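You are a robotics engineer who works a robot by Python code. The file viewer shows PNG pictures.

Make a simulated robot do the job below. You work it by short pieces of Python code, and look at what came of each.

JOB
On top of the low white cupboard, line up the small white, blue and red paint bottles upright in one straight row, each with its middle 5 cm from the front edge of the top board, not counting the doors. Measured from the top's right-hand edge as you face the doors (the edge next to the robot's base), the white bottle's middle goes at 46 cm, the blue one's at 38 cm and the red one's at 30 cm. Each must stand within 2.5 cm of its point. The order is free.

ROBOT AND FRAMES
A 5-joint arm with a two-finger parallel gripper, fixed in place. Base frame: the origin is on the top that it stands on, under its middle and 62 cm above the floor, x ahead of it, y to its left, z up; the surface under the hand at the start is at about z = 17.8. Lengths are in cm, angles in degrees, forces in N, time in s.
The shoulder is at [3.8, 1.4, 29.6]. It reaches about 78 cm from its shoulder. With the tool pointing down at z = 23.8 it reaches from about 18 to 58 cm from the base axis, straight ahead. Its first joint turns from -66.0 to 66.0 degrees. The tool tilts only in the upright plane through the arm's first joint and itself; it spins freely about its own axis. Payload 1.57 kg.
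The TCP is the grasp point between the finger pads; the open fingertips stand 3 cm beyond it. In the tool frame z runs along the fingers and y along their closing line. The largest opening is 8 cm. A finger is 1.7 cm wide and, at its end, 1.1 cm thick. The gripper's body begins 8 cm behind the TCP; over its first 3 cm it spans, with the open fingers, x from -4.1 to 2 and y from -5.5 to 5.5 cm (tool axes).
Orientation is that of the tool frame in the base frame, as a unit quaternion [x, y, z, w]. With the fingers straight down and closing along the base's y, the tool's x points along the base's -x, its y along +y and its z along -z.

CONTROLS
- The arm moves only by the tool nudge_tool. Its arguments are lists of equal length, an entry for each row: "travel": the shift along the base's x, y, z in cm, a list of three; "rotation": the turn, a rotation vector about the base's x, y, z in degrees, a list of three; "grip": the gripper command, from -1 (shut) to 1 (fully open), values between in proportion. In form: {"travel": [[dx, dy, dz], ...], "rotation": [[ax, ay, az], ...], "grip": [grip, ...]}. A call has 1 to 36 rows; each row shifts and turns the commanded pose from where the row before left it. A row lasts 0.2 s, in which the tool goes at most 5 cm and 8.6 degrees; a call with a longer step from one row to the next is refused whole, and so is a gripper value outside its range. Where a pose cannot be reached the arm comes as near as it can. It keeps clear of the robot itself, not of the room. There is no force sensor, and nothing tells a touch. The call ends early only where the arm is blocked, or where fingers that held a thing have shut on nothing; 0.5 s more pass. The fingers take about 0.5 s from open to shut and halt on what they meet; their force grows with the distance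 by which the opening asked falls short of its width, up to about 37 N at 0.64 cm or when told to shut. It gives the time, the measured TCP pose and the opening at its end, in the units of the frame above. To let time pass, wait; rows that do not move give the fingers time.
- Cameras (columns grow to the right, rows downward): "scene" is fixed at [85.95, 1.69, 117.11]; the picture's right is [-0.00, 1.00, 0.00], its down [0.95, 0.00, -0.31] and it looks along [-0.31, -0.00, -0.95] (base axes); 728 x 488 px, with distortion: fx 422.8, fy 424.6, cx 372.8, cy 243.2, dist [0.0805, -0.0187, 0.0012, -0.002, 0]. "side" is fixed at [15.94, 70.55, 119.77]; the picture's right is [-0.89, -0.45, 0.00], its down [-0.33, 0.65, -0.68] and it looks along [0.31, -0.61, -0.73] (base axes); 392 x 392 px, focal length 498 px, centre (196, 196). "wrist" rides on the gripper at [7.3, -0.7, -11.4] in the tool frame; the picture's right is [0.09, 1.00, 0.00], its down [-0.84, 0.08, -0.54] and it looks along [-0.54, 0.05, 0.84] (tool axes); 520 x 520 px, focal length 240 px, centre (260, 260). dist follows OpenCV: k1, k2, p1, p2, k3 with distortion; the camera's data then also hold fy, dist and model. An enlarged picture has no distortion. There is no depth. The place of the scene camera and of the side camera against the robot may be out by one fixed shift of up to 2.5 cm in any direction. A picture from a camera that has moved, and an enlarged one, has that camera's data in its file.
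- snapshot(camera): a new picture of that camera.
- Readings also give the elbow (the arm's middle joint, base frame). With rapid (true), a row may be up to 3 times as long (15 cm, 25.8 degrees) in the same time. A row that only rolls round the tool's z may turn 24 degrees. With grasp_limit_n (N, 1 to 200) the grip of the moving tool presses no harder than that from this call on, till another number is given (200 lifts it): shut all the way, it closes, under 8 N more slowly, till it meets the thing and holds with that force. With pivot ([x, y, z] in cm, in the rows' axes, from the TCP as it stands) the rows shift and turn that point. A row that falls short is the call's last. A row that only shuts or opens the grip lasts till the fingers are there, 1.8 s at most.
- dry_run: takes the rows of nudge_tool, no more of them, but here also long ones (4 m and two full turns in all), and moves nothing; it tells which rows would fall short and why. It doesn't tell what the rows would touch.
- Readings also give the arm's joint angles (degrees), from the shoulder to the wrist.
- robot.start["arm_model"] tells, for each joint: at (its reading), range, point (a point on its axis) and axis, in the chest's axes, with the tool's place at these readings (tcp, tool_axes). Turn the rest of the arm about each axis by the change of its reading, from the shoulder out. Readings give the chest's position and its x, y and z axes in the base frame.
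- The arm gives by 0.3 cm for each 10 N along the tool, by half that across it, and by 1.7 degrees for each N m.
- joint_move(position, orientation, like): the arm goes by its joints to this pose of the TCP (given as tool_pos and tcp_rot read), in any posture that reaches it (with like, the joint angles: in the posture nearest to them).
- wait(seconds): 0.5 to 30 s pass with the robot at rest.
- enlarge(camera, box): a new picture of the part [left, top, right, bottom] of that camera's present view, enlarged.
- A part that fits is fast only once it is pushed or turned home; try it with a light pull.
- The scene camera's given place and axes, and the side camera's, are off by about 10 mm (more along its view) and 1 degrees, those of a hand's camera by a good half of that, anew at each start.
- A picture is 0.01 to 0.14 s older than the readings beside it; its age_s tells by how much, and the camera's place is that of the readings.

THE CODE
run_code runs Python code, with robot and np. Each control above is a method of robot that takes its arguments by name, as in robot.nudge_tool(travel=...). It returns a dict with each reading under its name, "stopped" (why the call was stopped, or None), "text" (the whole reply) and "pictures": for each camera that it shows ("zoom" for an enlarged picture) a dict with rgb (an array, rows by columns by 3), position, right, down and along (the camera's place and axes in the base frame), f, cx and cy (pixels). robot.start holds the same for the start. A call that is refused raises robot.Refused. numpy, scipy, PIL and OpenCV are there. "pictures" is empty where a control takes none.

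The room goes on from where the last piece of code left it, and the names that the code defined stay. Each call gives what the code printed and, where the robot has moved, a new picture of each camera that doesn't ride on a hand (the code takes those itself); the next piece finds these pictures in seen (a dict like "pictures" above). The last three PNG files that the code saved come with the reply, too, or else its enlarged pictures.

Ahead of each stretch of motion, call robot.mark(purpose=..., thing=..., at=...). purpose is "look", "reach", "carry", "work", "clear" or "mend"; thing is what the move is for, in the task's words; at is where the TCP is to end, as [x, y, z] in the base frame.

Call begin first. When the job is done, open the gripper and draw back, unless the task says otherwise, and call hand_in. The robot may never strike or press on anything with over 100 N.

Request:
begin()

```text
The code runs in /workdir/runs/start0.
clock: 0.0
tool_pos: [32.11, 11.58, 43.44]
tcp_rot: [0.002, 1.0, 0.0, 0.0]
gripper_width: 8.01
joint angles: [-19.8, -2.4, 0.0, 78.7, 0.0, 103.7, 19.8]
elbow: [4.95, 1.75, 55.29]
chest position: [0.04, -0.05, 29.49]
chest axes: [[1.0, -0.0004, 0.0], [0.0004, 1.0, 0.0], [0.0, 0.0, 1.0]]
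at 0 s; pictures: scene, side
```

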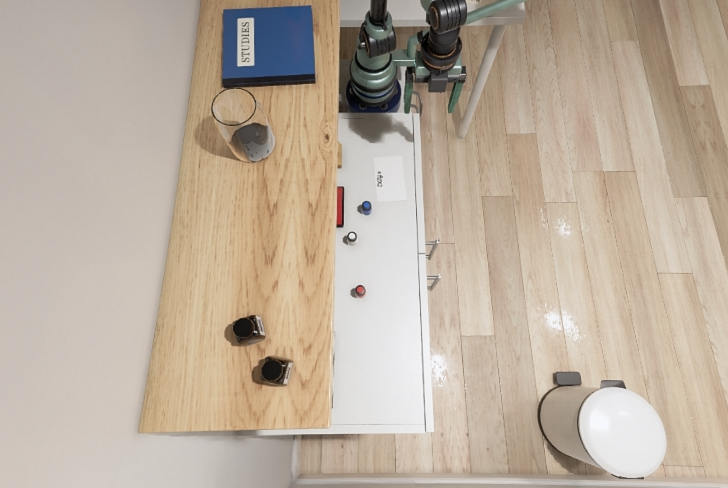

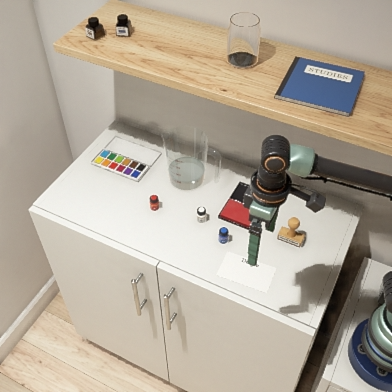

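```python
from PIL import Image
import cv2
st=robot.start
print(st.keys())
print(st['text'])
print(st['arm_model'])
for k,v in st['pictures'].items():
    print(k,{a:b for a,b in v.items() if a!='rgb'})
w=robot.snapshot(camera='wrist')
print(w['text']); 
W0=w['pictures']['wrist']
print({a:b for a,b in W0.items() if a!='rgb'})
Image.fromarray(W0['rgb']).resize((1040,1040),Image.LANCZOS).save('w0.png')
z1=robot.enlarge(camera='scene',box=[310,170,450,310])['pictures']['zoom']
z2=robot.enlarge(camera='side',box=[130,150,270,290])['pictures']['zoom']
print({a:b for a,b in z1.items() if a!='rgb'},z1['rgb'].shape)
Image.fromarray(z1['rgb']).save('z1.png');Image.fromarray(z2['rgb']).save('z2.png')
```

```text
dict_keys(['stopped', 'text', 'clock', 'tool_pos', 'tcp_rot', 'gripper_width', 'joint angles', 'elbow', 'chest position', 'chest axes', 'pictures', 'arm_model'])
clock: 0.0
tool_pos: [32.11, 11.58, 43.44]
tcp_rot: [0.002, 1.0, 0.0, 0.0]
gripper_width: 8.01
joint angles: [-19.8, -2.4, 0.0, 78.7, 0.0, 103.7, 19.8]
elbow: [4.95, 1.75, 55.29]
chest position: [0.04, -0.05, 29.49]
chest axes: [[1.0, -0.0004, 0.0], [0.0004, 1.0, 0.0], [0.0, 0.0, 1.0]]
{'at': [-19.78, -2.4, 0.0, 78.69, 0.0, 103.71, 19.81], 'range': [[-64.0, 64.0], [-84.0, 118.0], [0.0, 0.0], [2.0, 147.0], [0.0, 0.0], [-107.0, 124.0], [-172.0, 172.0]], 'point': [[0.0, 0.0, -10.6], [3.76, 1.35, 0.0], [3.46, 1.24, 7.72], [4.99, 1.79, 25.84], [13.3, 4.78, 30.45], [32.1, 11.54, 35.33], [32.1, 11.54, 29.33]], 'axis': [[0.0, 0.0, -1.0], [-0.3384, 0.941, 0.0], [0.0, 0.0, 0.0], [-0.3384, 0.941, 0.0], [0.0, 0.0, 0.0], [-0.3384, 0.941, 0.0], [0.0, 0.0, -1.0]], 'slides': [False, False, False, False, False, False, False], 'tcp': [32.1, 11.54, 13.83], 'tool_axes': [[-1.0, 0.0005, 0.0], [0.0005, 1.0, 0.0], [0.0, 0.0, -1.0]]}
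scene {'position': array([ 85.95,   1.69, 117.11]), 'right': array([-7.e-04,  1.e+00,  0.e+00]), 'down': array([ 9.496e-01,  7.000e-04, -3.136e-01]), 'along': array([-3.136e-01, -2.000e-04, -9.496e-01]), 'f': 422.8, 'cx': 372.8, 'cy': 243.2, 'fy': 424.6, 'dist': array([ 0.0805, -0.0187,  0.0012, -0.002 ,  0.    ]), 'model': 'radial', 'age_s': 0.09}
wrist {'position': array([24.87, 10.88, 55.02]), 'right': array([-9.030e-02,  9.959e-01, -4.000e-04]), 'down': array([0.8374, 0.0761, 0.5413]), 'along': array([ 0.539 ,  0.0485, -0.8409]), 'f': 239.5, 'cx': 260.0, 'cy': 260.0, 'age_s': 0.021}
side {'position': array([ 15.94,  70.55, 119.77]), 'right': array([-0.8905, -0.4549,  0.    ]), 'down': array([-0.3335,  0.6529, -0.6801]), 'along': array([ 0.3094, -0.6056, -0.7331]), 'f': 497.7, 'cx': 196.0, 'cy': 196.0, 'age_s': 0.083}
taken
{'position': array([24.87, 10.88, 55.02]), 'right': array([-9.030e-02,  9.959e-01, -4.000e-04]), 'down': array([0.8374, 0.0761, 0.5413]), 'along': array([ 0.539 ,  0.0485, -0.8409]), 'f': 239.5, 'cx': 260.0, 'cy': 260.0, 'age_s': 0.021}
{'position': array([ 85.95,   1.69, 117.11]), 'right': array([-7.e-04,  1.e+00,  0.e+00]), 'down': array([ 9.496e-01,  7.000e-04, -3.136e-01]), 'along': array([-3.136e-01, -2.000e-04, -9.496e-01]), 'f': 1474.2, 'cx': 338.6, 'cy': 253.7, 'age_s': 0.09} (485, 728, 3)
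at 0 s; pictures: w0.png, z1.png, z2.png
```

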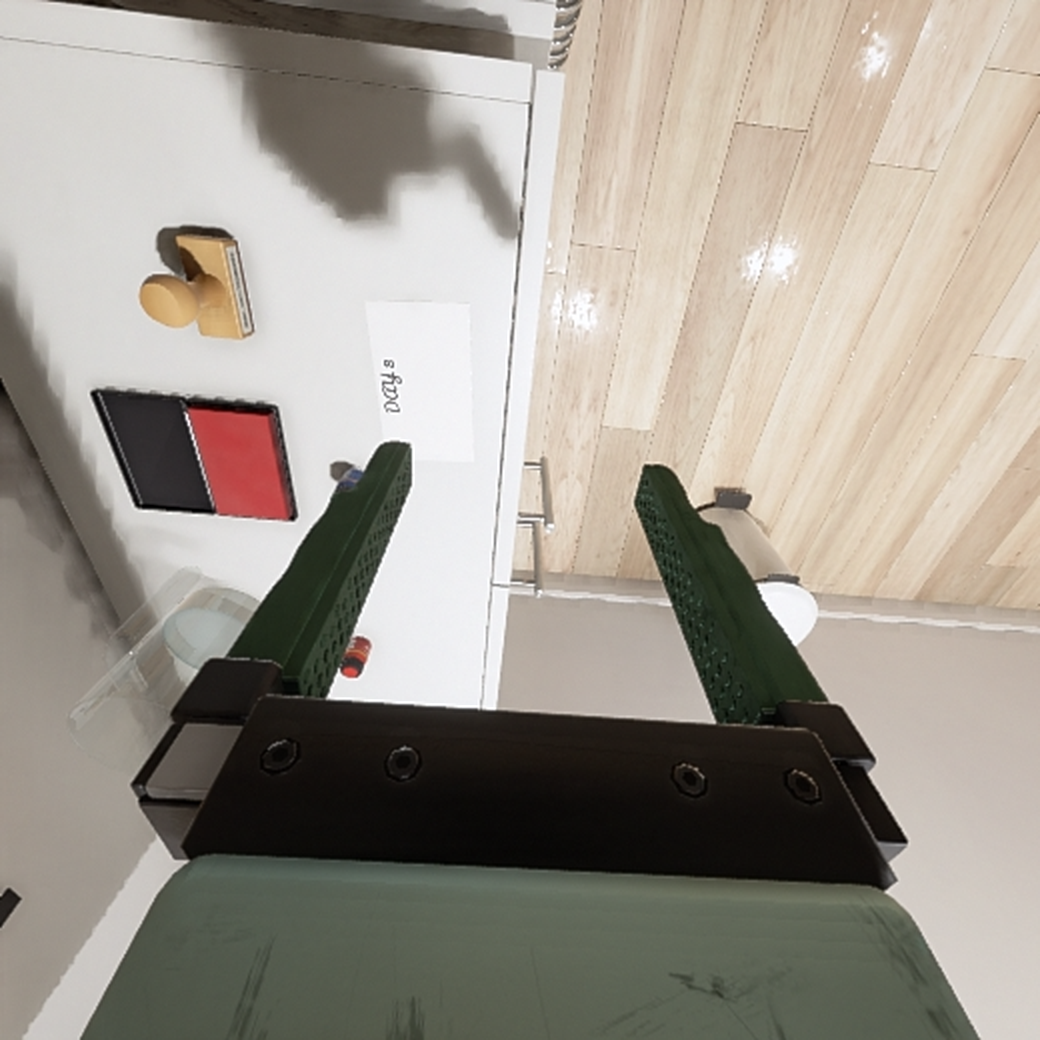

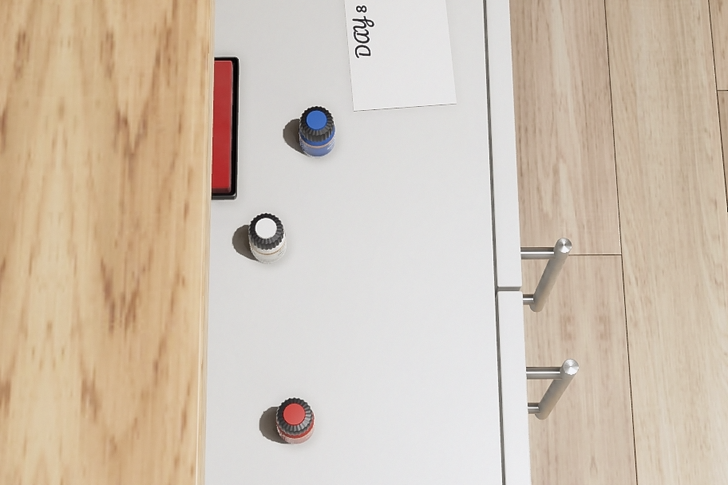

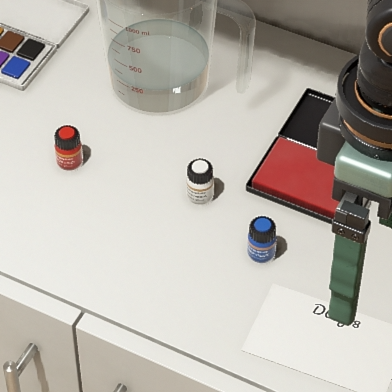

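```python
def ray(c,u,v):
    if 'dist' in c and c['dist'] is not None:
        K=np.array([[c['f'],0,c['cx']],[0,c['fy'],c['cy']],[0,0,1]])
        x,y=cv2.undistortPoints(np.array([[[u,v]]],float),K,np.array(c['dist']))[0,0]
    else:
        x=(u-c['cx'])/c['f'];y=(v-c['cy'])/c.get('fy',c['f'])
    d=np.array(c['along'])+x*np.array(c['right'])+y*np.array(c['down'])
    return np.array(c['position'],float),d/np.linalg.norm(d)
def onz(c,u,v,z):
    p,d=ray(c,u,v);return p+d*(z-p[2])/d[2]
def proj(c,P):
    q=np.array(P,float)-c['position'];z=q@c['along'];x=q@c['right']/z;y=q@c['down']/z
    if 'dist' in c and c['dist'] is not None:
        k1,k2,p1,p2,k3=c['dist'];r=x*x+y*y;s=1+k1*r+k2*r*r
        x,y=x*s+2*p1*x*y+p2*(r+2*x*x),y*s+p1*(r+2*y*y)+2*p2*x*y
    return np.array([c['cx']+c['f']*x,c['cy']+c.get('fy',c['f'])*y])
def tri(*rs):
    A=np.zeros((3,3));b=np.zeros(3)
    for p,d in rs:
        M=np.eye(3)-np.outer(d,d);A+=M;b+=M@p
    X=np.linalg.solve(A,b)
    return X,[round(float(np.linalg.norm(np.cross(X-p,d))),2) for p,d in rs]
def zoom(cam,box,name,s=1):
    z=robot.enlarge(camera=cam,box=box)['pictures']['zoom']
    im=Image.fromarray(z['rgb'])
    if s!=1: im=im.resize((im.width*s,im.height*s),Image.LANCZOS)
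    im.save(name);return z
np.set_printoptions(precision=2,suppress=True)
S0=st['pictures']['scene'];D0=st['pictures']['side']
za=zoom('scene',[325,70,445,150],'za.png')
zb=zoom('scene',[325,380,445,460],'zb.png')
zc=zoom('side',[280,290,345,355],'zc.png',2)
```

```text
at 0 s; pictures: za.png, zb.png, zc.png
```

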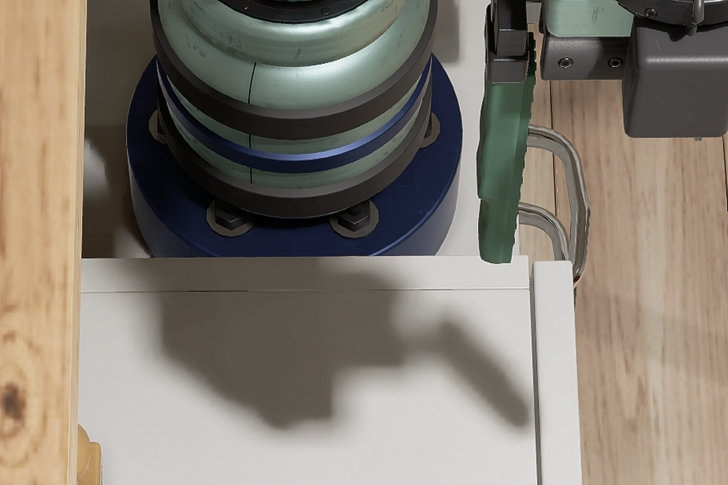

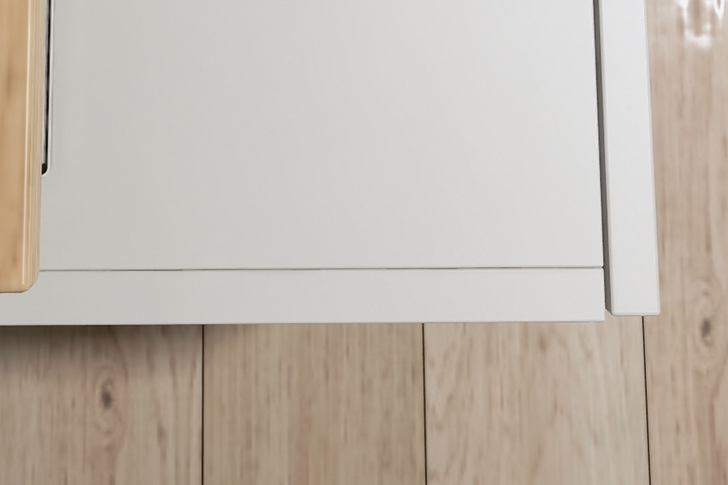

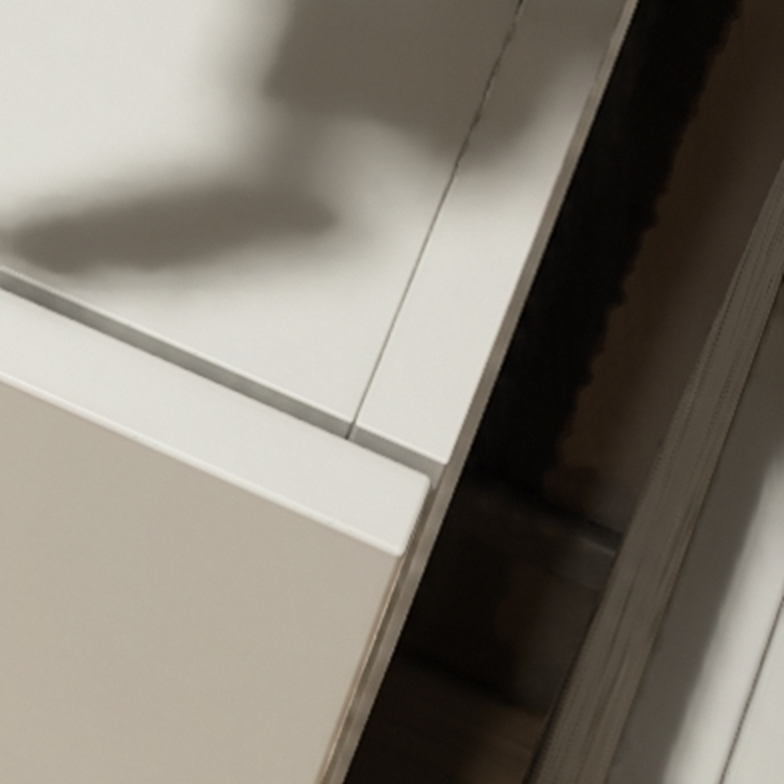

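```python
print('near corner', tri(ray(za,528,256),ray(zc,445/2,464/2)), tri(ray(za,528,256),ray(zc,445/2,464/2),ray(W0,532/2,63/2)))
for n,c,u,v in [('scene',za,528,256),('side',zc,445/2,464/2),('wrist',W0,532/2,63/2),('far',zb,604.5,320),('seam',za,529,289),('edge',za,82,259),('fe',zb,0,324.5)]:
    print(n,onz(c,u,v,17.8))
for n,a,b in [('blue',(316.5,120),(262,224)),('white',(265.5,228.5),(199.5,166)),('red',(294,413.5),(67,133))]:
    print(n,tri(ray(z1,*a),ray(z2,*b)))
zd=zoom('side',[10,175,75,240],'zd.png',2)
ze=zoom('side',[180,195,245,260],'ze.png',2)
zf=zoom('wrist',[150,135,280,265],'zf.png',2)
```

```text
near corner (array([16.76, 11.85, 20.03]), [0.53, 0.53]) (array([17.23, 11.48, 19.9 ]), [0.71, 0.83, 1.02])
scene [15.67 12.42 17.8 ]
side [16.42 10.05 17.8 ]
wrist [17.68 10.9  17.8 ]
far [95.42 12.8  17.8 ]
seam [17.41 12.41 17.8 ]
edge [15.84 -7.71 17.8 ]
fe [95.58 -8.5  17.8 ]
blue (array([45.29, -0.32, 24.69]), [0.7, 0.7])
white (array([53.15, -3.7 , 24.86]), [0.75, 0.75])
red (array([65.75, -1.63, 25.14]), [0.69, 0.69])
at 0 s; pictures: zd.png, ze.png, zf.png
```

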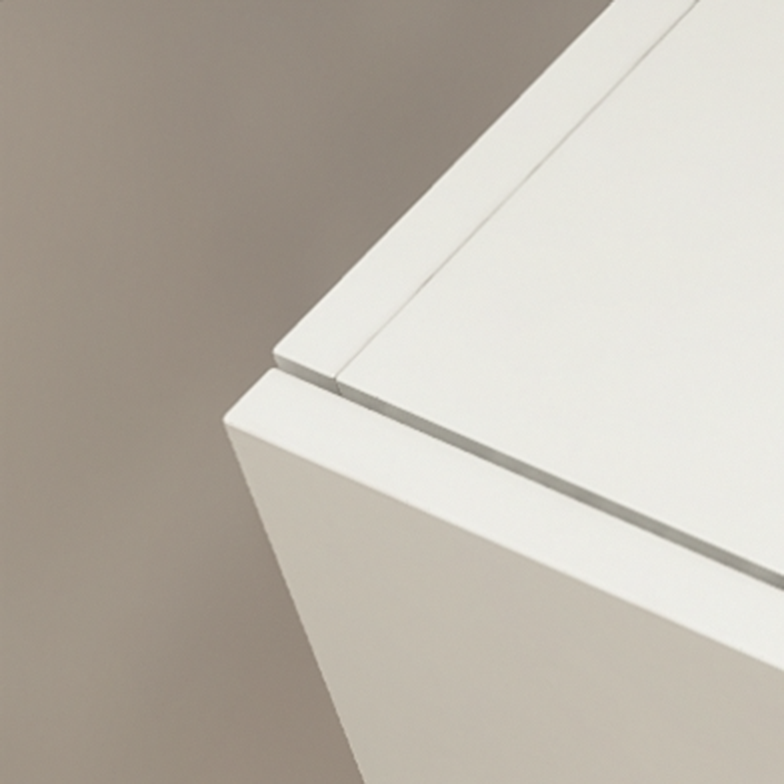

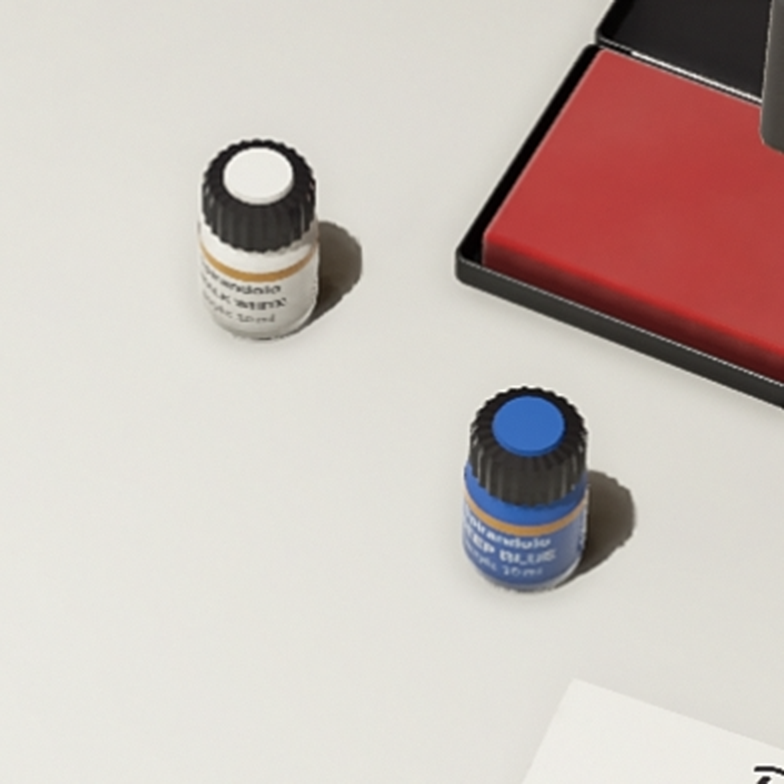

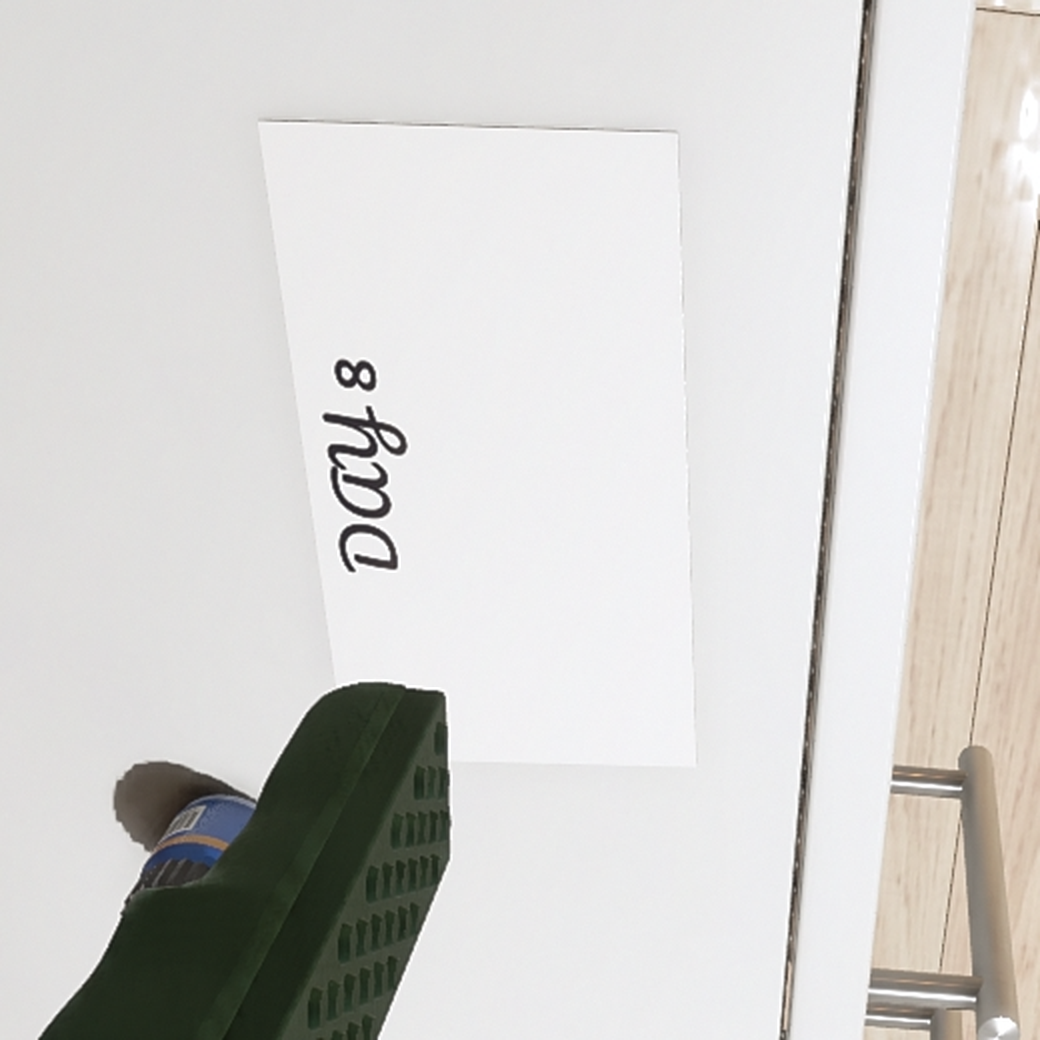

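```python
zg=zoom('scene',[335,140,455,220],'zg.png',2)
zh=zoom('side',[210,225,285,300],'zh.png',2)
zi=zoom('scene',[375,45,495,125],'zi.png',2)
```

```text
at 0 s; pictures: zg.png, zh.png, zi.png
```

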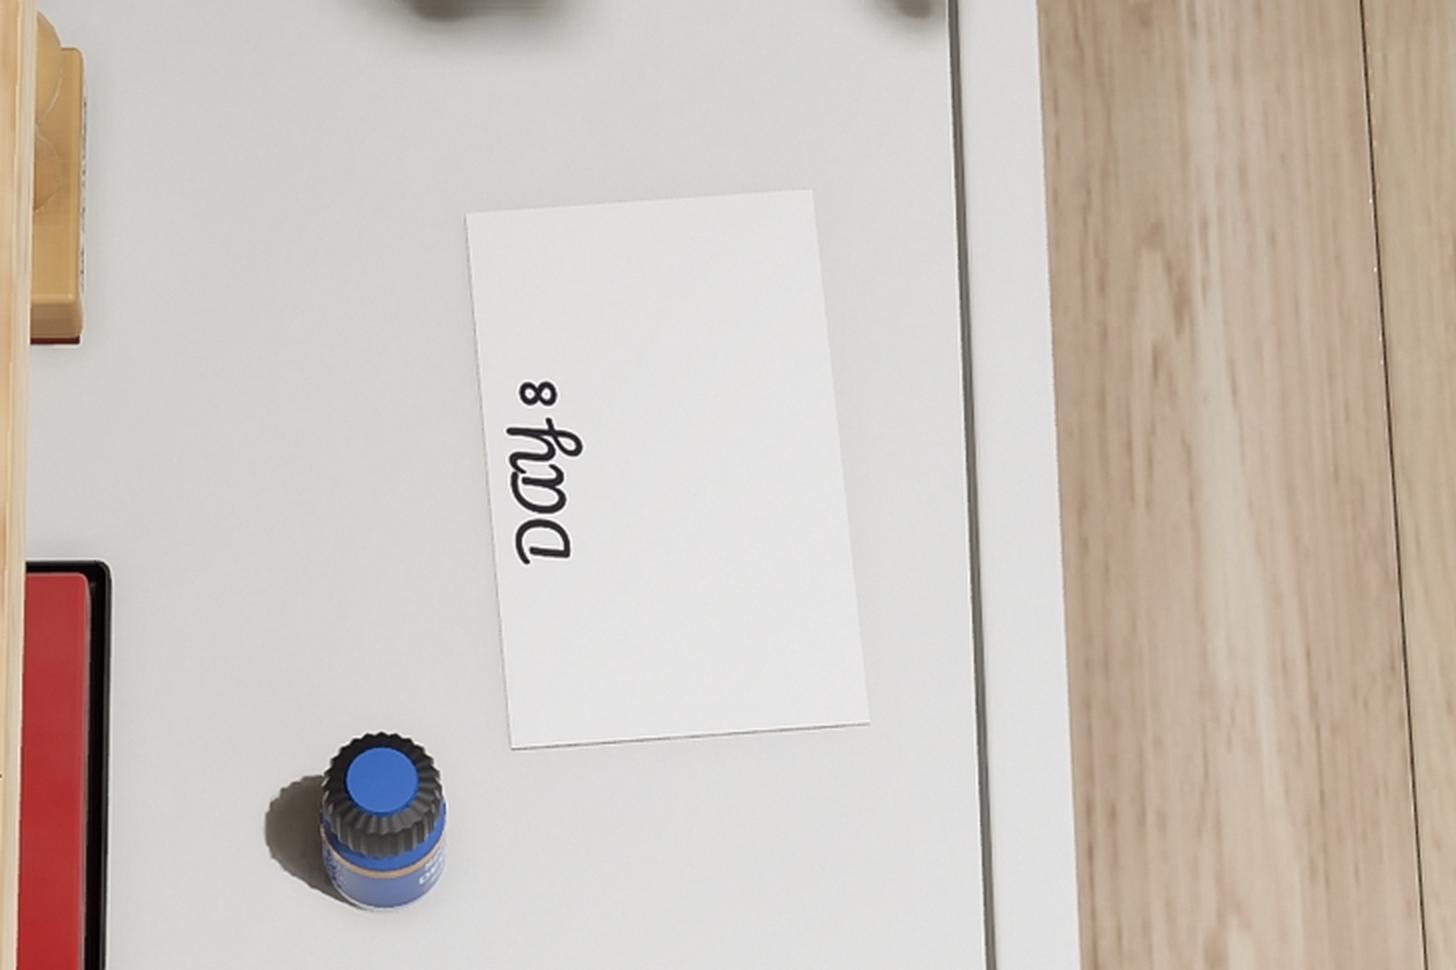

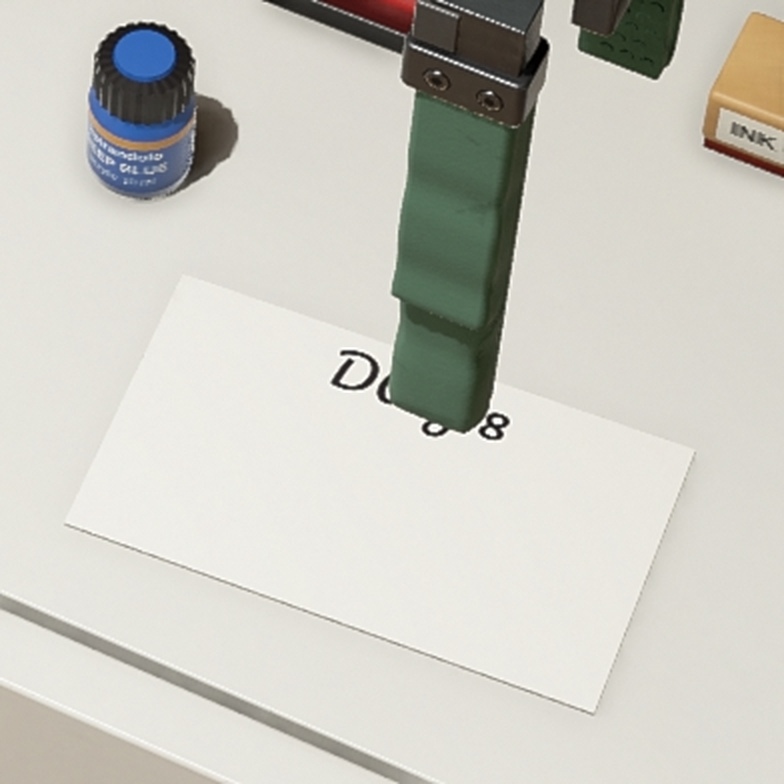

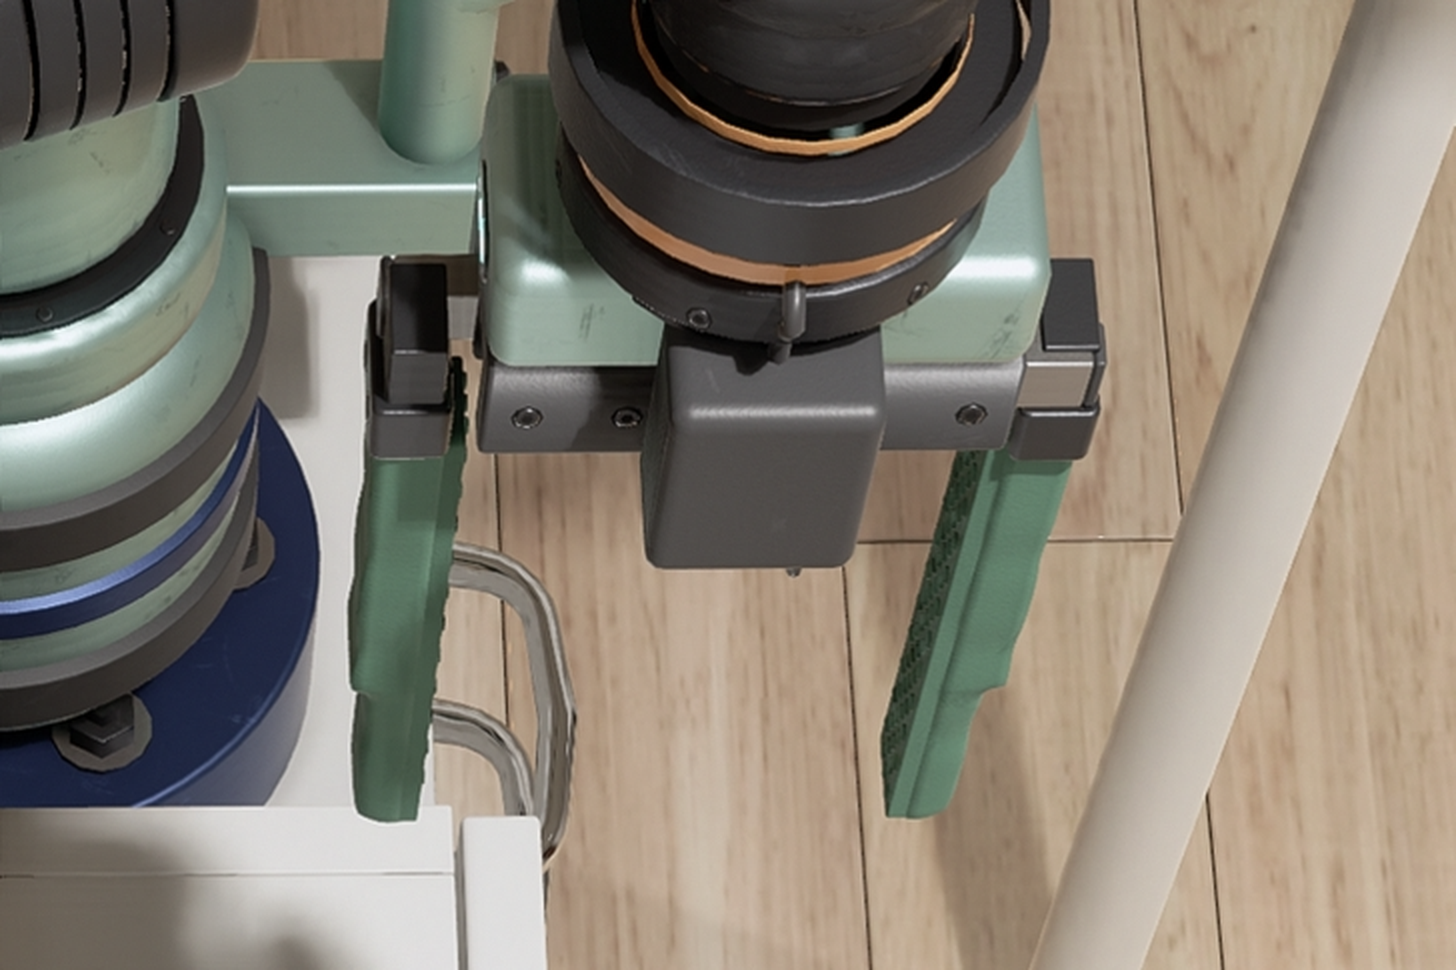

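```python
zj=zoom('wrist',[160,215,290,345],'zj.png',2)
zk=zoom('side',[120,250,205,335],'zk.png',2)
zl=zoom('side',[225,120,345,240],'zl.png',2)
```

```text
at 0 s; pictures: zj.png, zk.png, zl.png
```

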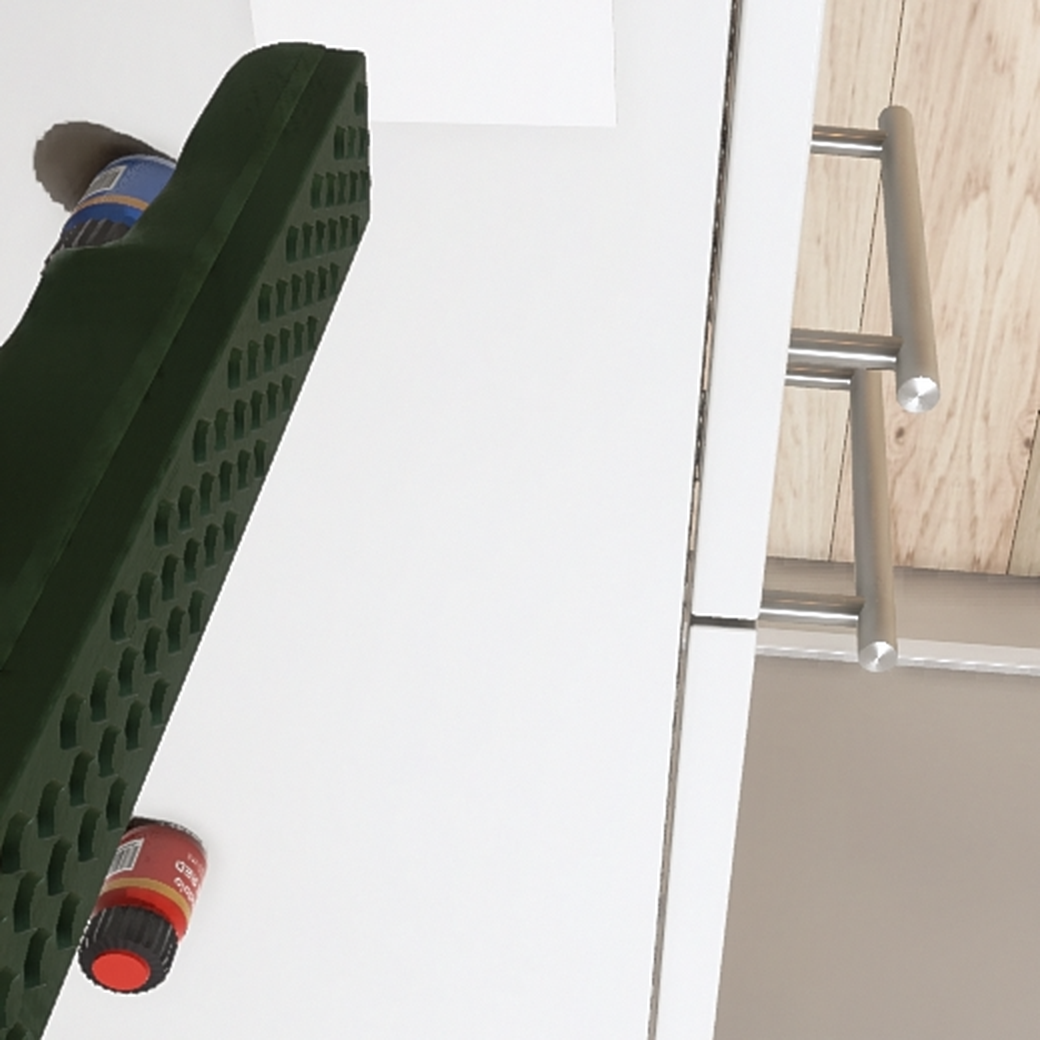

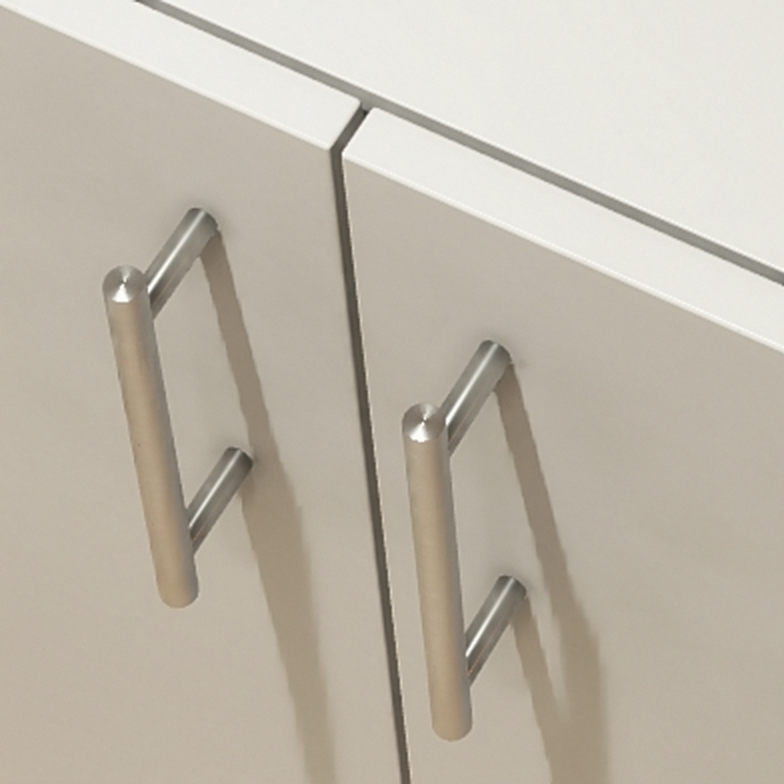

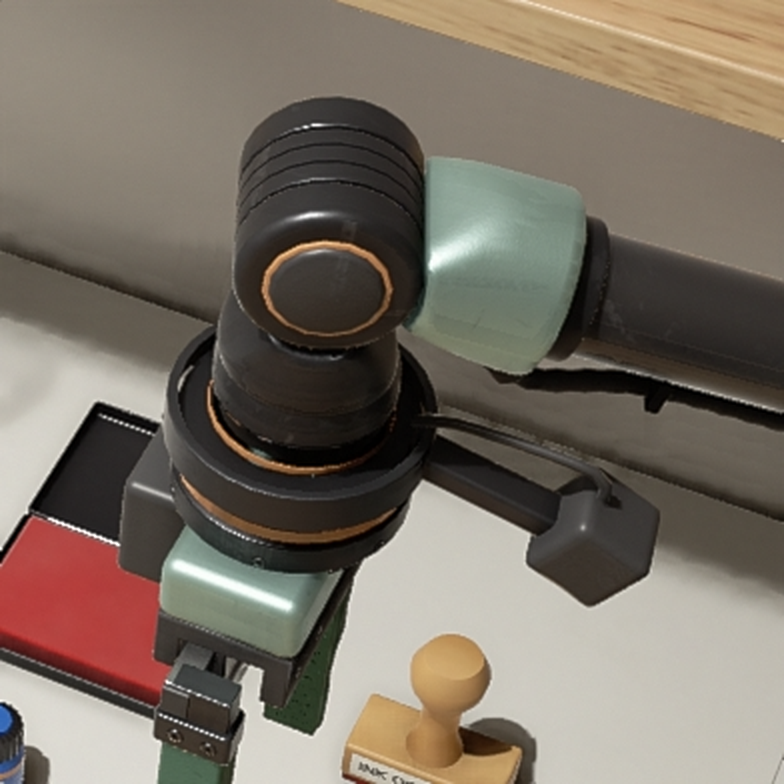

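```python
from scipy.optimize import least_squares
from scipy.spatial.transform import Rotation as R
Rt0=R.from_quat(st['tcp_rot'])
OBS=[]  # name, camname, origin, dir, toolrot, sigma(rad)
def add(name,cam,c,u,v,s=1,rot=None,sig=None):
    p,d=ray(c,u/s,v/s)
    OBS.append((name,cam,p,d,rot if rot is not None else Rt0,sig or (0.002 if cam=='wrist' else 0.0007)))
add('near','scene',za,528,256);add('near','side',zc,445,464,2);add('near','wrist',W0,532,63,2)
add('far','scene',zb,604.5,320);add('far','side',zd,274,351,2)
add('c1','scene',zg,466,213,2);add('c1','side',zh,695,451,2);add('c1','wrist',zf,258,121,2)
add('c2','scene',zg,812,189,2);add('c2','side',zh,595,713,2);add('c2','wrist',zf,679,131,2)
add('c3','scene',zg,870,723,2);add('c3','side',zh,65,523,2);add('c3','wrist',zf,696,767,2)
add('c4','scene',zg,511,748,2);add('c4','side',zh,185,275,2)
add('h1','scene',z1,564,246);add('h1','side',zk,424,422,2);add('h1','wrist',zj,918,394,2)
add('h2','scene',z1,571,367);add('h2','side',zk,124,284,2);add('h2','wrist',zj,877,656,2)
add('gap','scene',z1,521.5,289);add('gap','side',zk,337,152,2);add('gap','wrist',zj,757,624,2)
add('blue','scene',zg,381.5,779,2);add('blue','side',ze,529,424,2)
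add('white','scene',z1,265.5,228.5);add('white','side',ze,258,175,2)
add('red','scene',z1,294,413.5);add('red','side',z2,67,133);add('red','wrist',zj,121,970,2)
add('fL','scene',zi,416,820,2);add('fR','scene',zi,886,816,2)
add('fLb','wrist',zj,362,52,2);add('fLb','side',zh,657,79,2)
add('ring','side',zl,327,288,2)
add('b1','scene',za,229,218);add('b2','scene',za,355,218)
def corr(x,cam,p,d,rot):
    i={'scene':0,'side':6,'wrist':12}[cam]
    t=x[i:i+3];r=x[i+3:i+6]
    if cam=='wrist': t=rot.apply(t);r=rot.apply(r)
    else: t=t+x[18:21]
    return p+t,R.from_rotvec(np.radians(r)).apply(d)
FLAT=['near','far','c1','c2','c3','c4']
def fit(extra=None):
    names=sorted({o[0] for o in OBS})
    init={'fL':[32.7,7.58,40.44],'fR':[32.7,15.58,40.44],'ring':[31,14.5,64.8],'b1':[6,-3,2],'b2':[6,3,2]}
    x0=[0.]*21+[17.8]
    for n in names:
        rs=[(o[2],o[3]) for o in OBS if o[0]==n]
        x0+=list(init[n] if n in init else (tri(*rs)[0] if len(rs)>1 else rs[0][0]+rs[0][1]*(20-rs[0][0][2])/rs[0][1][2]))
    def res(x):
        P={n:x[22+3*i:25+3*i] for i,n in enumerate(names)}
        r=[]
        for n,cam,p,d,rot,sig in OBS:
            p2,d2=corr(x,cam,p,d,rot);q=P[n]-p2
            r+=list((q/np.linalg.norm(q)-d2)/sig)
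        r+=list(x[0:3]/0.8)+list(x[3:6]/0.7)+list(x[6:9]/0.8)+list(x[9:12]/0.7)+list(x[12:15]/0.4)+list(x[15:18]/0.4)+list(x[18:21]/1.2)
        r.append((x[21]-17.8)/0.2)
        for n in FLAT: r.append((P[n][2]-x[21])/0.05)
        r+=list((P['fL']-[32.7,7.58,40.44])/[0.25,0.1,0.2])+list((P['fR']-[32.7,15.58,40.44])/[0.25,0.1,0.2])+list((P['fLb']-[31.5,7.58,40.44])/[0.25,0.1,0.2])
        r+=list(np.cross(P['ring']-[32.11,11.58,64.94],[-0.3384,0.941,0])/0.2)
        r+=[(P['b1'][1]+P['b2'][1])/0.3,(P['b1'][2]-2)/2,(P['b2'][2]-P['b1'][2])/0.05]
        r+=[(P['blue'][2]-P['white'][2])/0.05,(P['red'][2]-P['white'][2])/0.05]
        if extra: r+=extra(P,x)
        return np.array(r)
    s=least_squares(res,np.array(x0),loss='soft_l1')
    x=s.x;P={n:x[22+3*i:25+3*i] for i,n in enumerate(names)}
    C=np.linalg.pinv(s.jac.T@s.jac);sd=np.sqrt(np.diag(C))
    print('cost',s.cost,'\nscene',x[:6],'side',x[6:12],'wrist',x[12:18],'common',x[18:21],'top',x[21])
    for i,n in enumerate(names): print(n,P[n],sd[22+3*i:25+3*i])
    return x,P
X,P=fit()
def cray(cam,c,u,v,s=1,rot=None):
    return corr(X,cam,*ray(c,u/s,v/s),rot)
def conz(cam,c,u,v,z,s=1,rot=None):
    p,d=cray(cam,c,u,v,s,rot);return p+d*(z-p[2])/d[2]
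print('edge',conz('scene',za,82,259,X[21]),conz('scene',zb,0,324.5,X[21]))
print('shelf corner',tri(cray('scene',S0,329,428),cray('side',D0,53,44)))
for v in (20,120,250,400): pass
zm=zoom('side',[40,10,140,110],'zm.png',2)
zn=zoom('side',[135,115,245,225],'zn.png',2)
```

```text
cost 7.6360275279439325 
scene [-0.04 -0.27  0.49 -0.15 -0.4  -0.33] side [ 0.23 -0.18 -0.57  0.85  0.21  0.24] wrist [ 0.68 -0.15 -0.59  0.14 -0.03 -0.21] common [ 0.43 -1.66 -0.11] top 17.92184153185389
b1 [ 3.48 -3.3   2.  ] [1.49 0.17 2.  ]
b2 [3.52 3.32 2.  ] [1.48 0.16 2.  ]
blue [45.64 -1.85 21.96] [0.25 0.18 0.23]
c1 [30.6  -0.06 17.93] [0.24 0.13 0.22]
c2 [30.06  7.49 17.93] [0.23 0.12 0.22]
c3 [42.71  8.37 17.93] [0.24 0.16 0.22]
c4 [43.2   0.81 17.92] [0.25 0.17 0.22]
fL [32.88  7.54 40.35] [0.23 0.09 0.21]
fLb [31.21  7.58 40.36] [0.19 0.09 0.2 ]
fR [32.89 15.64 40.41] [0.23 0.1  0.19]
far [96.59 10.61 17.92] [0.56 0.42 0.22]
gap [56.8  12.57 17.57] [0.3  0.22 0.24]
h1 [52.19 16.42 13.19] [0.29 0.22 0.27]
h2 [61.45 16.44 13.22] [0.34 0.26 0.27]
near [16.95 10.64 17.91] [0.26 0.12 0.22]
red [66.55 -3.33 21.96] [0.35 0.28 0.23]
ring [31.26 13.96 64.94] [0.23 0.44 0.2 ]
white [53.67 -5.33 21.96] [0.29 0.22 0.23]
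edge [17.02 -9.49 17.92] [ 96.63 -10.78  17.92]
shelf corner (array([91.76, -5.95, 58.57]), [0.01, 0.01])
at 0 s; pictures: zm.png, zn.png
```

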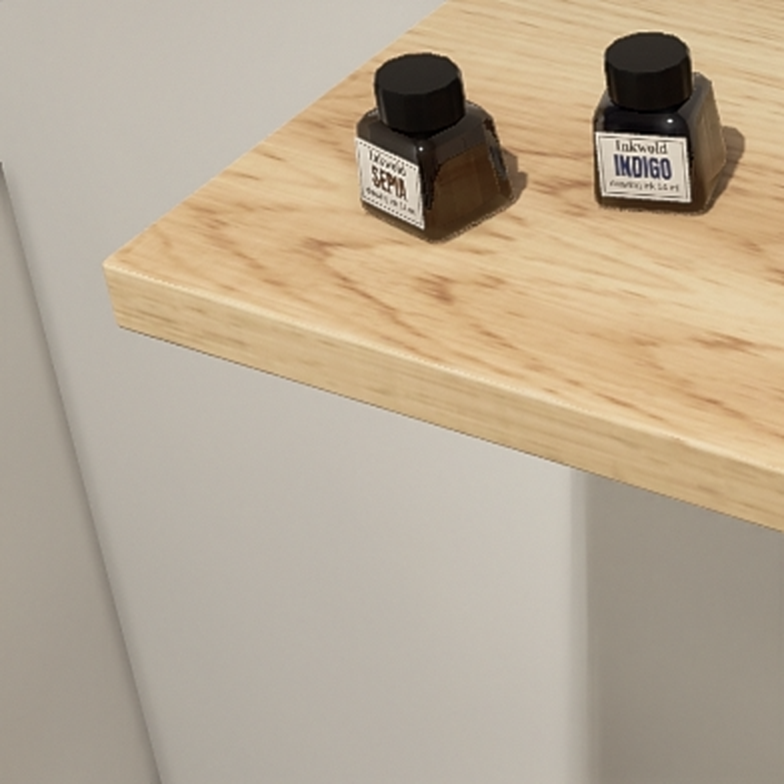

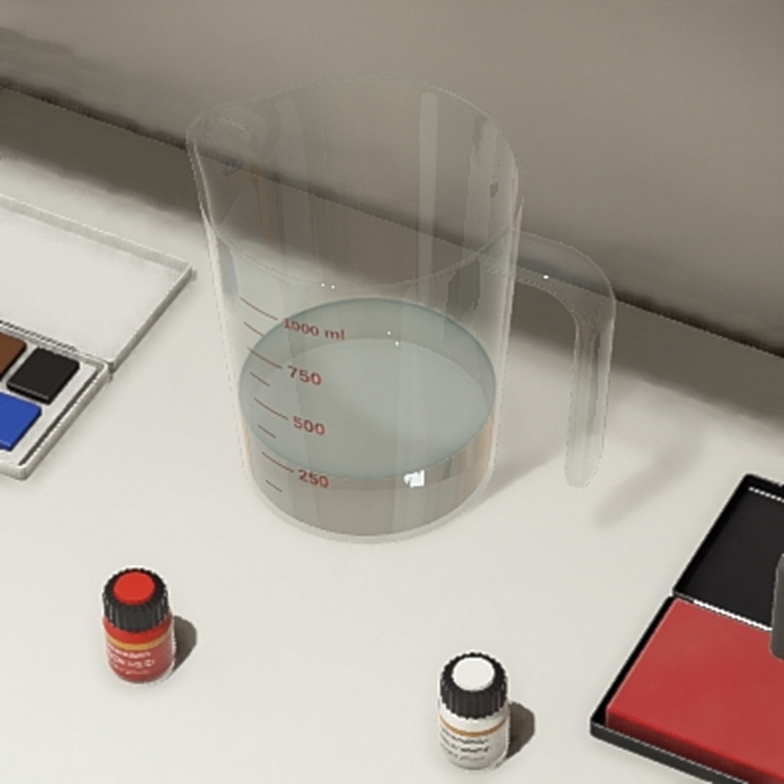

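```python
sc=tri(cray('scene',zb,35,287),cray('side',zm,104,263,2));print('shelf top corner',sc)
p,d=cray('side',zm,118,326,2);print('shelf bottom',p+d*(sc[0][1]-p[1])/d[1])
for c,u,v in [(za,82,5),(za,77,480),(z1,205,480),(zb,40,250)]: print('shelf edge',conz('scene',c,u,v,sc[0][2]))
print('jug base front',conz('side',zn,368,543,17.9,2),'L',conz('side',zn,247,462,17.9,2),'R',conz('side',zn,490,462,17.9,2))
for z in (32,34,36): print('rim',z,conz('side',zn,362,182,z,2),conz('side',zn,362,288,z,2),conz('side',zn,522,190,z,2),conz('side',zn,195,120,z,2))
print('ink',conz('scene',z1,237,198,18.5),conz('scene',z1,240,58,18.5))
print('diam',conz('scene',zg,322,790,21.3,2)-conz('scene',zg,442,790,21.3,2),conz('scene',zg,322,850,19.5,2)-conz('scene',zg,447,850,19.5,2))
am=st['arm_model'];ch=np.array(st['chest position'])
def fk(q):
    Rr=R.identity();t=np.zeros(3);pts=[]
    for i in range(7):
        p=np.array(am['point'][i]);a=np.array(am['axis'][i])
        pts.append(Rr.apply(p)+t+ch)
        Ri=R.from_rotvec(a*np.radians(q[i]-am['at'][i]))
        t=t+Rr.apply(p-Ri.apply(p));Rr=Rr*Ri
    return np.array(pts),Rr.apply(am['tcp'])+t+ch,Rr*R.from_matrix(np.array(am['tool_axes']).T)
def ori(p,tilt,spin=0):
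    return R.from_euler('z',np.arctan2(p[1],p[0]))*R.from_euler('y',-tilt,degrees=True)*R.from_quat([0,1,0,0])*R.from_euler('z',spin,degrees=True)
def ik(p,rot):
    f=lambda x:[x[0],x[1],0,x[2],0,x[3],x[4]]
    def r(x):
        _,t,Rr=fk(f(x));return np.r_[t-p,30*(Rr*rot.inv()).as_rotvec()]
    s=least_squares(r,[0,40,60,60,0]);return np.array(f(s.x)),s.cost
for nm,p in [('white',[53.7,-5.3]),('wT',[63,5.6]),('blue',[45.6,-1.85]),('bT',[55,5.6]),('red',[66.5,-3.3]),('rT',[47,5.6])]:
    for tilt in (20,30,35):
        for z in (21.3,28):
            q,c=ik(np.array(p+[z]),ori(p,tilt));pts,_,_=fk(q)
            print(nm,tilt,z,q[[0,1,3,5]],round(c,3),'elbow',pts[3],'fore',pts[4],'wrist',pts[5])
zoom('scene',[300,0,480,120],'zo.png',2)
```

```text
shelf top corner (array([91.62, -5.81, 58.78]), [0.09, 0.09])
shelf bottom [91.54 -5.81 56.77]
shelf edge [37.32 -5.85 58.78]
shelf edge [52.1  -5.69 58.78]
shelf edge [76.85 -5.67 58.78]
shelf edge [90.97 -5.66 58.78]
jug base front [ 61.82 -12.49  17.9 ] L [ 68.12 -14.14  17.9 ] R [ 59.57 -18.52  17.9 ]
rim 32 [ 64.17 -16.96  32.  ] [ 61.5  -11.97  32.  ] [ 58.74 -19.24  32.  ] [ 71.36 -17.18  32.  ]
rim 34 [ 63.07 -14.99  34.  ] [ 60.47 -10.12  34.  ] [ 57.77 -17.22  34.  ] [ 70.1 -15.2  34. ]
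rim 36 [ 61.98 -13.02  36.  ] [59.44 -8.26 36.  ] [ 56.81 -15.2   36.  ] [ 68.84 -13.23  36.  ]
ink [50.19 -7.57 18.5 ] [39.21 -7.53 18.5 ]
diam [-0.01 -2.43  0.  ] [-0.02 -2.57  0.  ]
white 20 21.3 [ 5.59 27.13 86.3  46.57] 0.0 elbow [17.82 -1.79 51.33] fore [27.6  -2.75 49.67] wrist [46.38 -4.59 41.5 ]
white 20 28 [ 5.59 23.58 78.42 58.01] 0.0 elbow [16.45 -1.66 52.15] fore [26.36 -2.63 52.47] wrist [46.38 -4.59 48.2 ]
white 30 21.3 [ 5.59 21.39 97.86 30.75] 0.0 elbow [15.58 -1.57 52.61] fore [25.14 -2.51 49.96] wrist [43.   -4.26 39.92]
white 30 28 [ 5.59 16.56 91.08 42.36] 0.0 elbow [13.6  -1.38 53.5 ] fore [23.49 -2.35 52.85] wrist [43.   -4.26 46.62]
white 35 21.3 [  5.59  19.24 103.02  22.74] 0.0 elbow [14.71 -1.49 53.03] fore [24.11 -2.41 49.88] wrist [41.43 -4.1  38.91]
white 35 28 [ 5.59 13.71 96.77 34.52] 0.0 elbow [12.4  -1.26 53.95] fore [22.25 -2.23 52.8 ] wrist [41.43 -4.1  45.61]
wT 20 21.3 [-5.13 51.36 47.34 61.3 ] 0.0 elbow [25.55  2.24 43.71] fore [35.43  3.12 44.61] wrist [55.68  4.94 41.5 ]
wT 20 28 [-5.13 52.74 32.27 75.  ] 0.0 elbow [25.88  2.27 43.19] fore [35.27  3.11 46.41] wrist [55.68  4.94 48.2 ]
wT 30 21.3 [-5.13 41.92 66.22 41.85] 0.0 elbow [22.93  2.   47.06] fore [32.83  2.89 46.32] wrist [52.29  4.64 39.92]
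wT 30 28 [-5.13 39.29 57.68 53.03] 0.0 elbow [22.11  1.93 47.92] fore [31.96  2.81 49.11] wrist [52.29  4.64 46.62]
wT 35 21.3 [-5.13 38.72 73.43 32.85] 0.0 elbow [21.92  1.91 48.1 ] fore [31.74  2.79 46.66] wrist [50.72  4.49 38.91]
wT 35 28 [-5.13 35.1  66.21 43.69] 0.0 elbow [20.72  1.8  49.2 ] fore [30.63  2.69 49.64] wrist [50.72  4.49 45.61]
blue 20 21.3 [  2.26   9.98 109.81  40.21] 0.0 elbow [10.84 -0.48 54.45] fore [20.41 -0.86 51.71] wrist [38.25 -1.56 41.5 ]
blue 20 28 [  2.26   5.11 102.24  52.65] 0.0 elbow [ 8.7  -0.4  54.94] fore [18.64 -0.79 54.33] wrist [38.25 -1.56 48.2 ]
blue 30 21.3 [  2.26   4.75 119.51  25.74] 0.0 elbow [ 8.54 -0.39 54.97] fore [17.87 -0.76 51.49] wrist [34.86 -1.43 39.92]
blue 30 28 [  2.26  -1.33 112.49  38.85] 0.0 elbow [ 5.82 -0.28 55.3 ] fore [15.69 -0.67 54.04] wrist [34.86 -1.43 46.62]
blue 35 21.3 [  2.27   2.75 124.04  18.2 ] 0.0 elbow [ 7.65 -0.36 55.11] fore [16.82 -0.72 51.23] wrist [33.28 -1.37 38.91]
blue 35 28 [  2.27  -4.09 117.35  31.74] 0.0 elbow [ 4.58 -0.23 55.36] fore [14.4  -0.62 53.73] wrist [33.28 -1.37 45.61]
bT 20 21.3 [-5.87 30.04 81.93 48.03] 0.0 elbow [18.9   1.89 50.6 ] fore [28.71  2.9  49.19] wrist [47.69  4.85 41.5 ]
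bT 20 28 [-5.87 26.78 73.82 59.4 ] 0.0 elbow [17.68  1.76 51.41] fore [27.58  2.78 51.98] wrist [47.69  4.85 48.2 ]
bT 30 21.3 [-5.87 24.09 93.97 31.94] 0.0 elbow [16.64  1.65 52.03] fore [26.25  2.64 49.59] wrist [44.31  4.5  39.92]
bT 30 28 [-5.87 19.49 87.14 43.37] 0.0 elbow [14.8   1.46 52.98] fore [24.7   2.48 52.5 ] wrist [44.31  4.5  46.62]
bT 35 21.3 [-5.87 21.86 99.3  23.84] 0.0 elbow [15.76  1.56 52.51] fore [25.22  2.54 49.55] wrist [42.73  4.33 38.91]
bT 35 28 [-5.87 16.57 93.03 35.4 ] 0.0 elbow [13.6   1.34 53.5 ] fore [23.46  2.35 52.5 ] wrist [42.73  4.33 45.61]
red 20 21.3 [ 2.8  72.44  9.82 77.49] 0.026 elbow [29.28 -1.48 34.99] fore [38.53 -1.93 38.65] wrist [58.89 -2.93 41.43]
red 20 28 [ 2.8  66.    9.82 82.31] 1.418 elbow [28.51 -1.45 37.79] fore [37.29 -1.87 42.47] wrist [57.2  -2.85 47.51]
red 30 21.3 [ 2.8  51.65 49.84 48.51] 0.0 elbow [25.69 -1.31 43.6 ] fore [35.63 -1.79 44.01] wrist [55.76 -2.78 39.92]
red 30 28 [ 2.8  51.3  37.76 60.94] 0.0 elbow [25.6  -1.3  43.73] fore [35.22 -1.77 46.28] wrist [55.76 -2.78 46.62]
red 35 21.3 [ 2.8  47.27 59.26 38.48] 0.0 elbow [24.55 -1.25 45.22] fore [34.49 -1.74 44.76] wrist [54.18 -2.7  38.91]
red 35 28 [ 2.8  44.92 50.42 49.66] 0.0 elbow [23.89 -1.22 46.05] fore [33.73 -1.7  47.52] wrist [54.18 -2.7  45.61]
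rT 20 21.3 [ -6.86  13.44 105.4   41.16] 0.0 elbow [12.26  1.42 53.99] fore [21.81  2.57 51.42] wrist [39.7   4.72 41.5 ]
rT 20 28 [-6.86  8.79 97.88 53.33] 0.0 elbow [10.26  1.18 54.59] fore [20.14  2.37 54.1 ] wrist [39.7   4.72 48.2 ]
rT 30 21.3 [ -6.86   8.2  115.37  26.43] 0.0 elbow [10.    1.14 54.65] fore [19.31  2.27 51.29] wrist [36.33  4.31 39.92]
rT 30 28 [ -6.86   2.35 108.48  39.18] 0.0 elbow [ 7.42  0.83 55.13] fore [17.24  2.02 53.92] wrist [36.33  4.31 46.62]
rT 35 21.3 [ -6.86   6.21 120.    18.79] 0.0 elbow [ 9.13  1.04 54.84] fore [18.28  2.14 51.05] wrist [34.76  4.12 38.91]
rT 35 28 [ -6.86  -0.38 113.46  31.92] 0.0 elbow [ 6.21  0.69 55.27] fore [15.97  1.86 53.67] wrist [34.76  4.12 45.61]
at 0 s; pictures: zo.png
```

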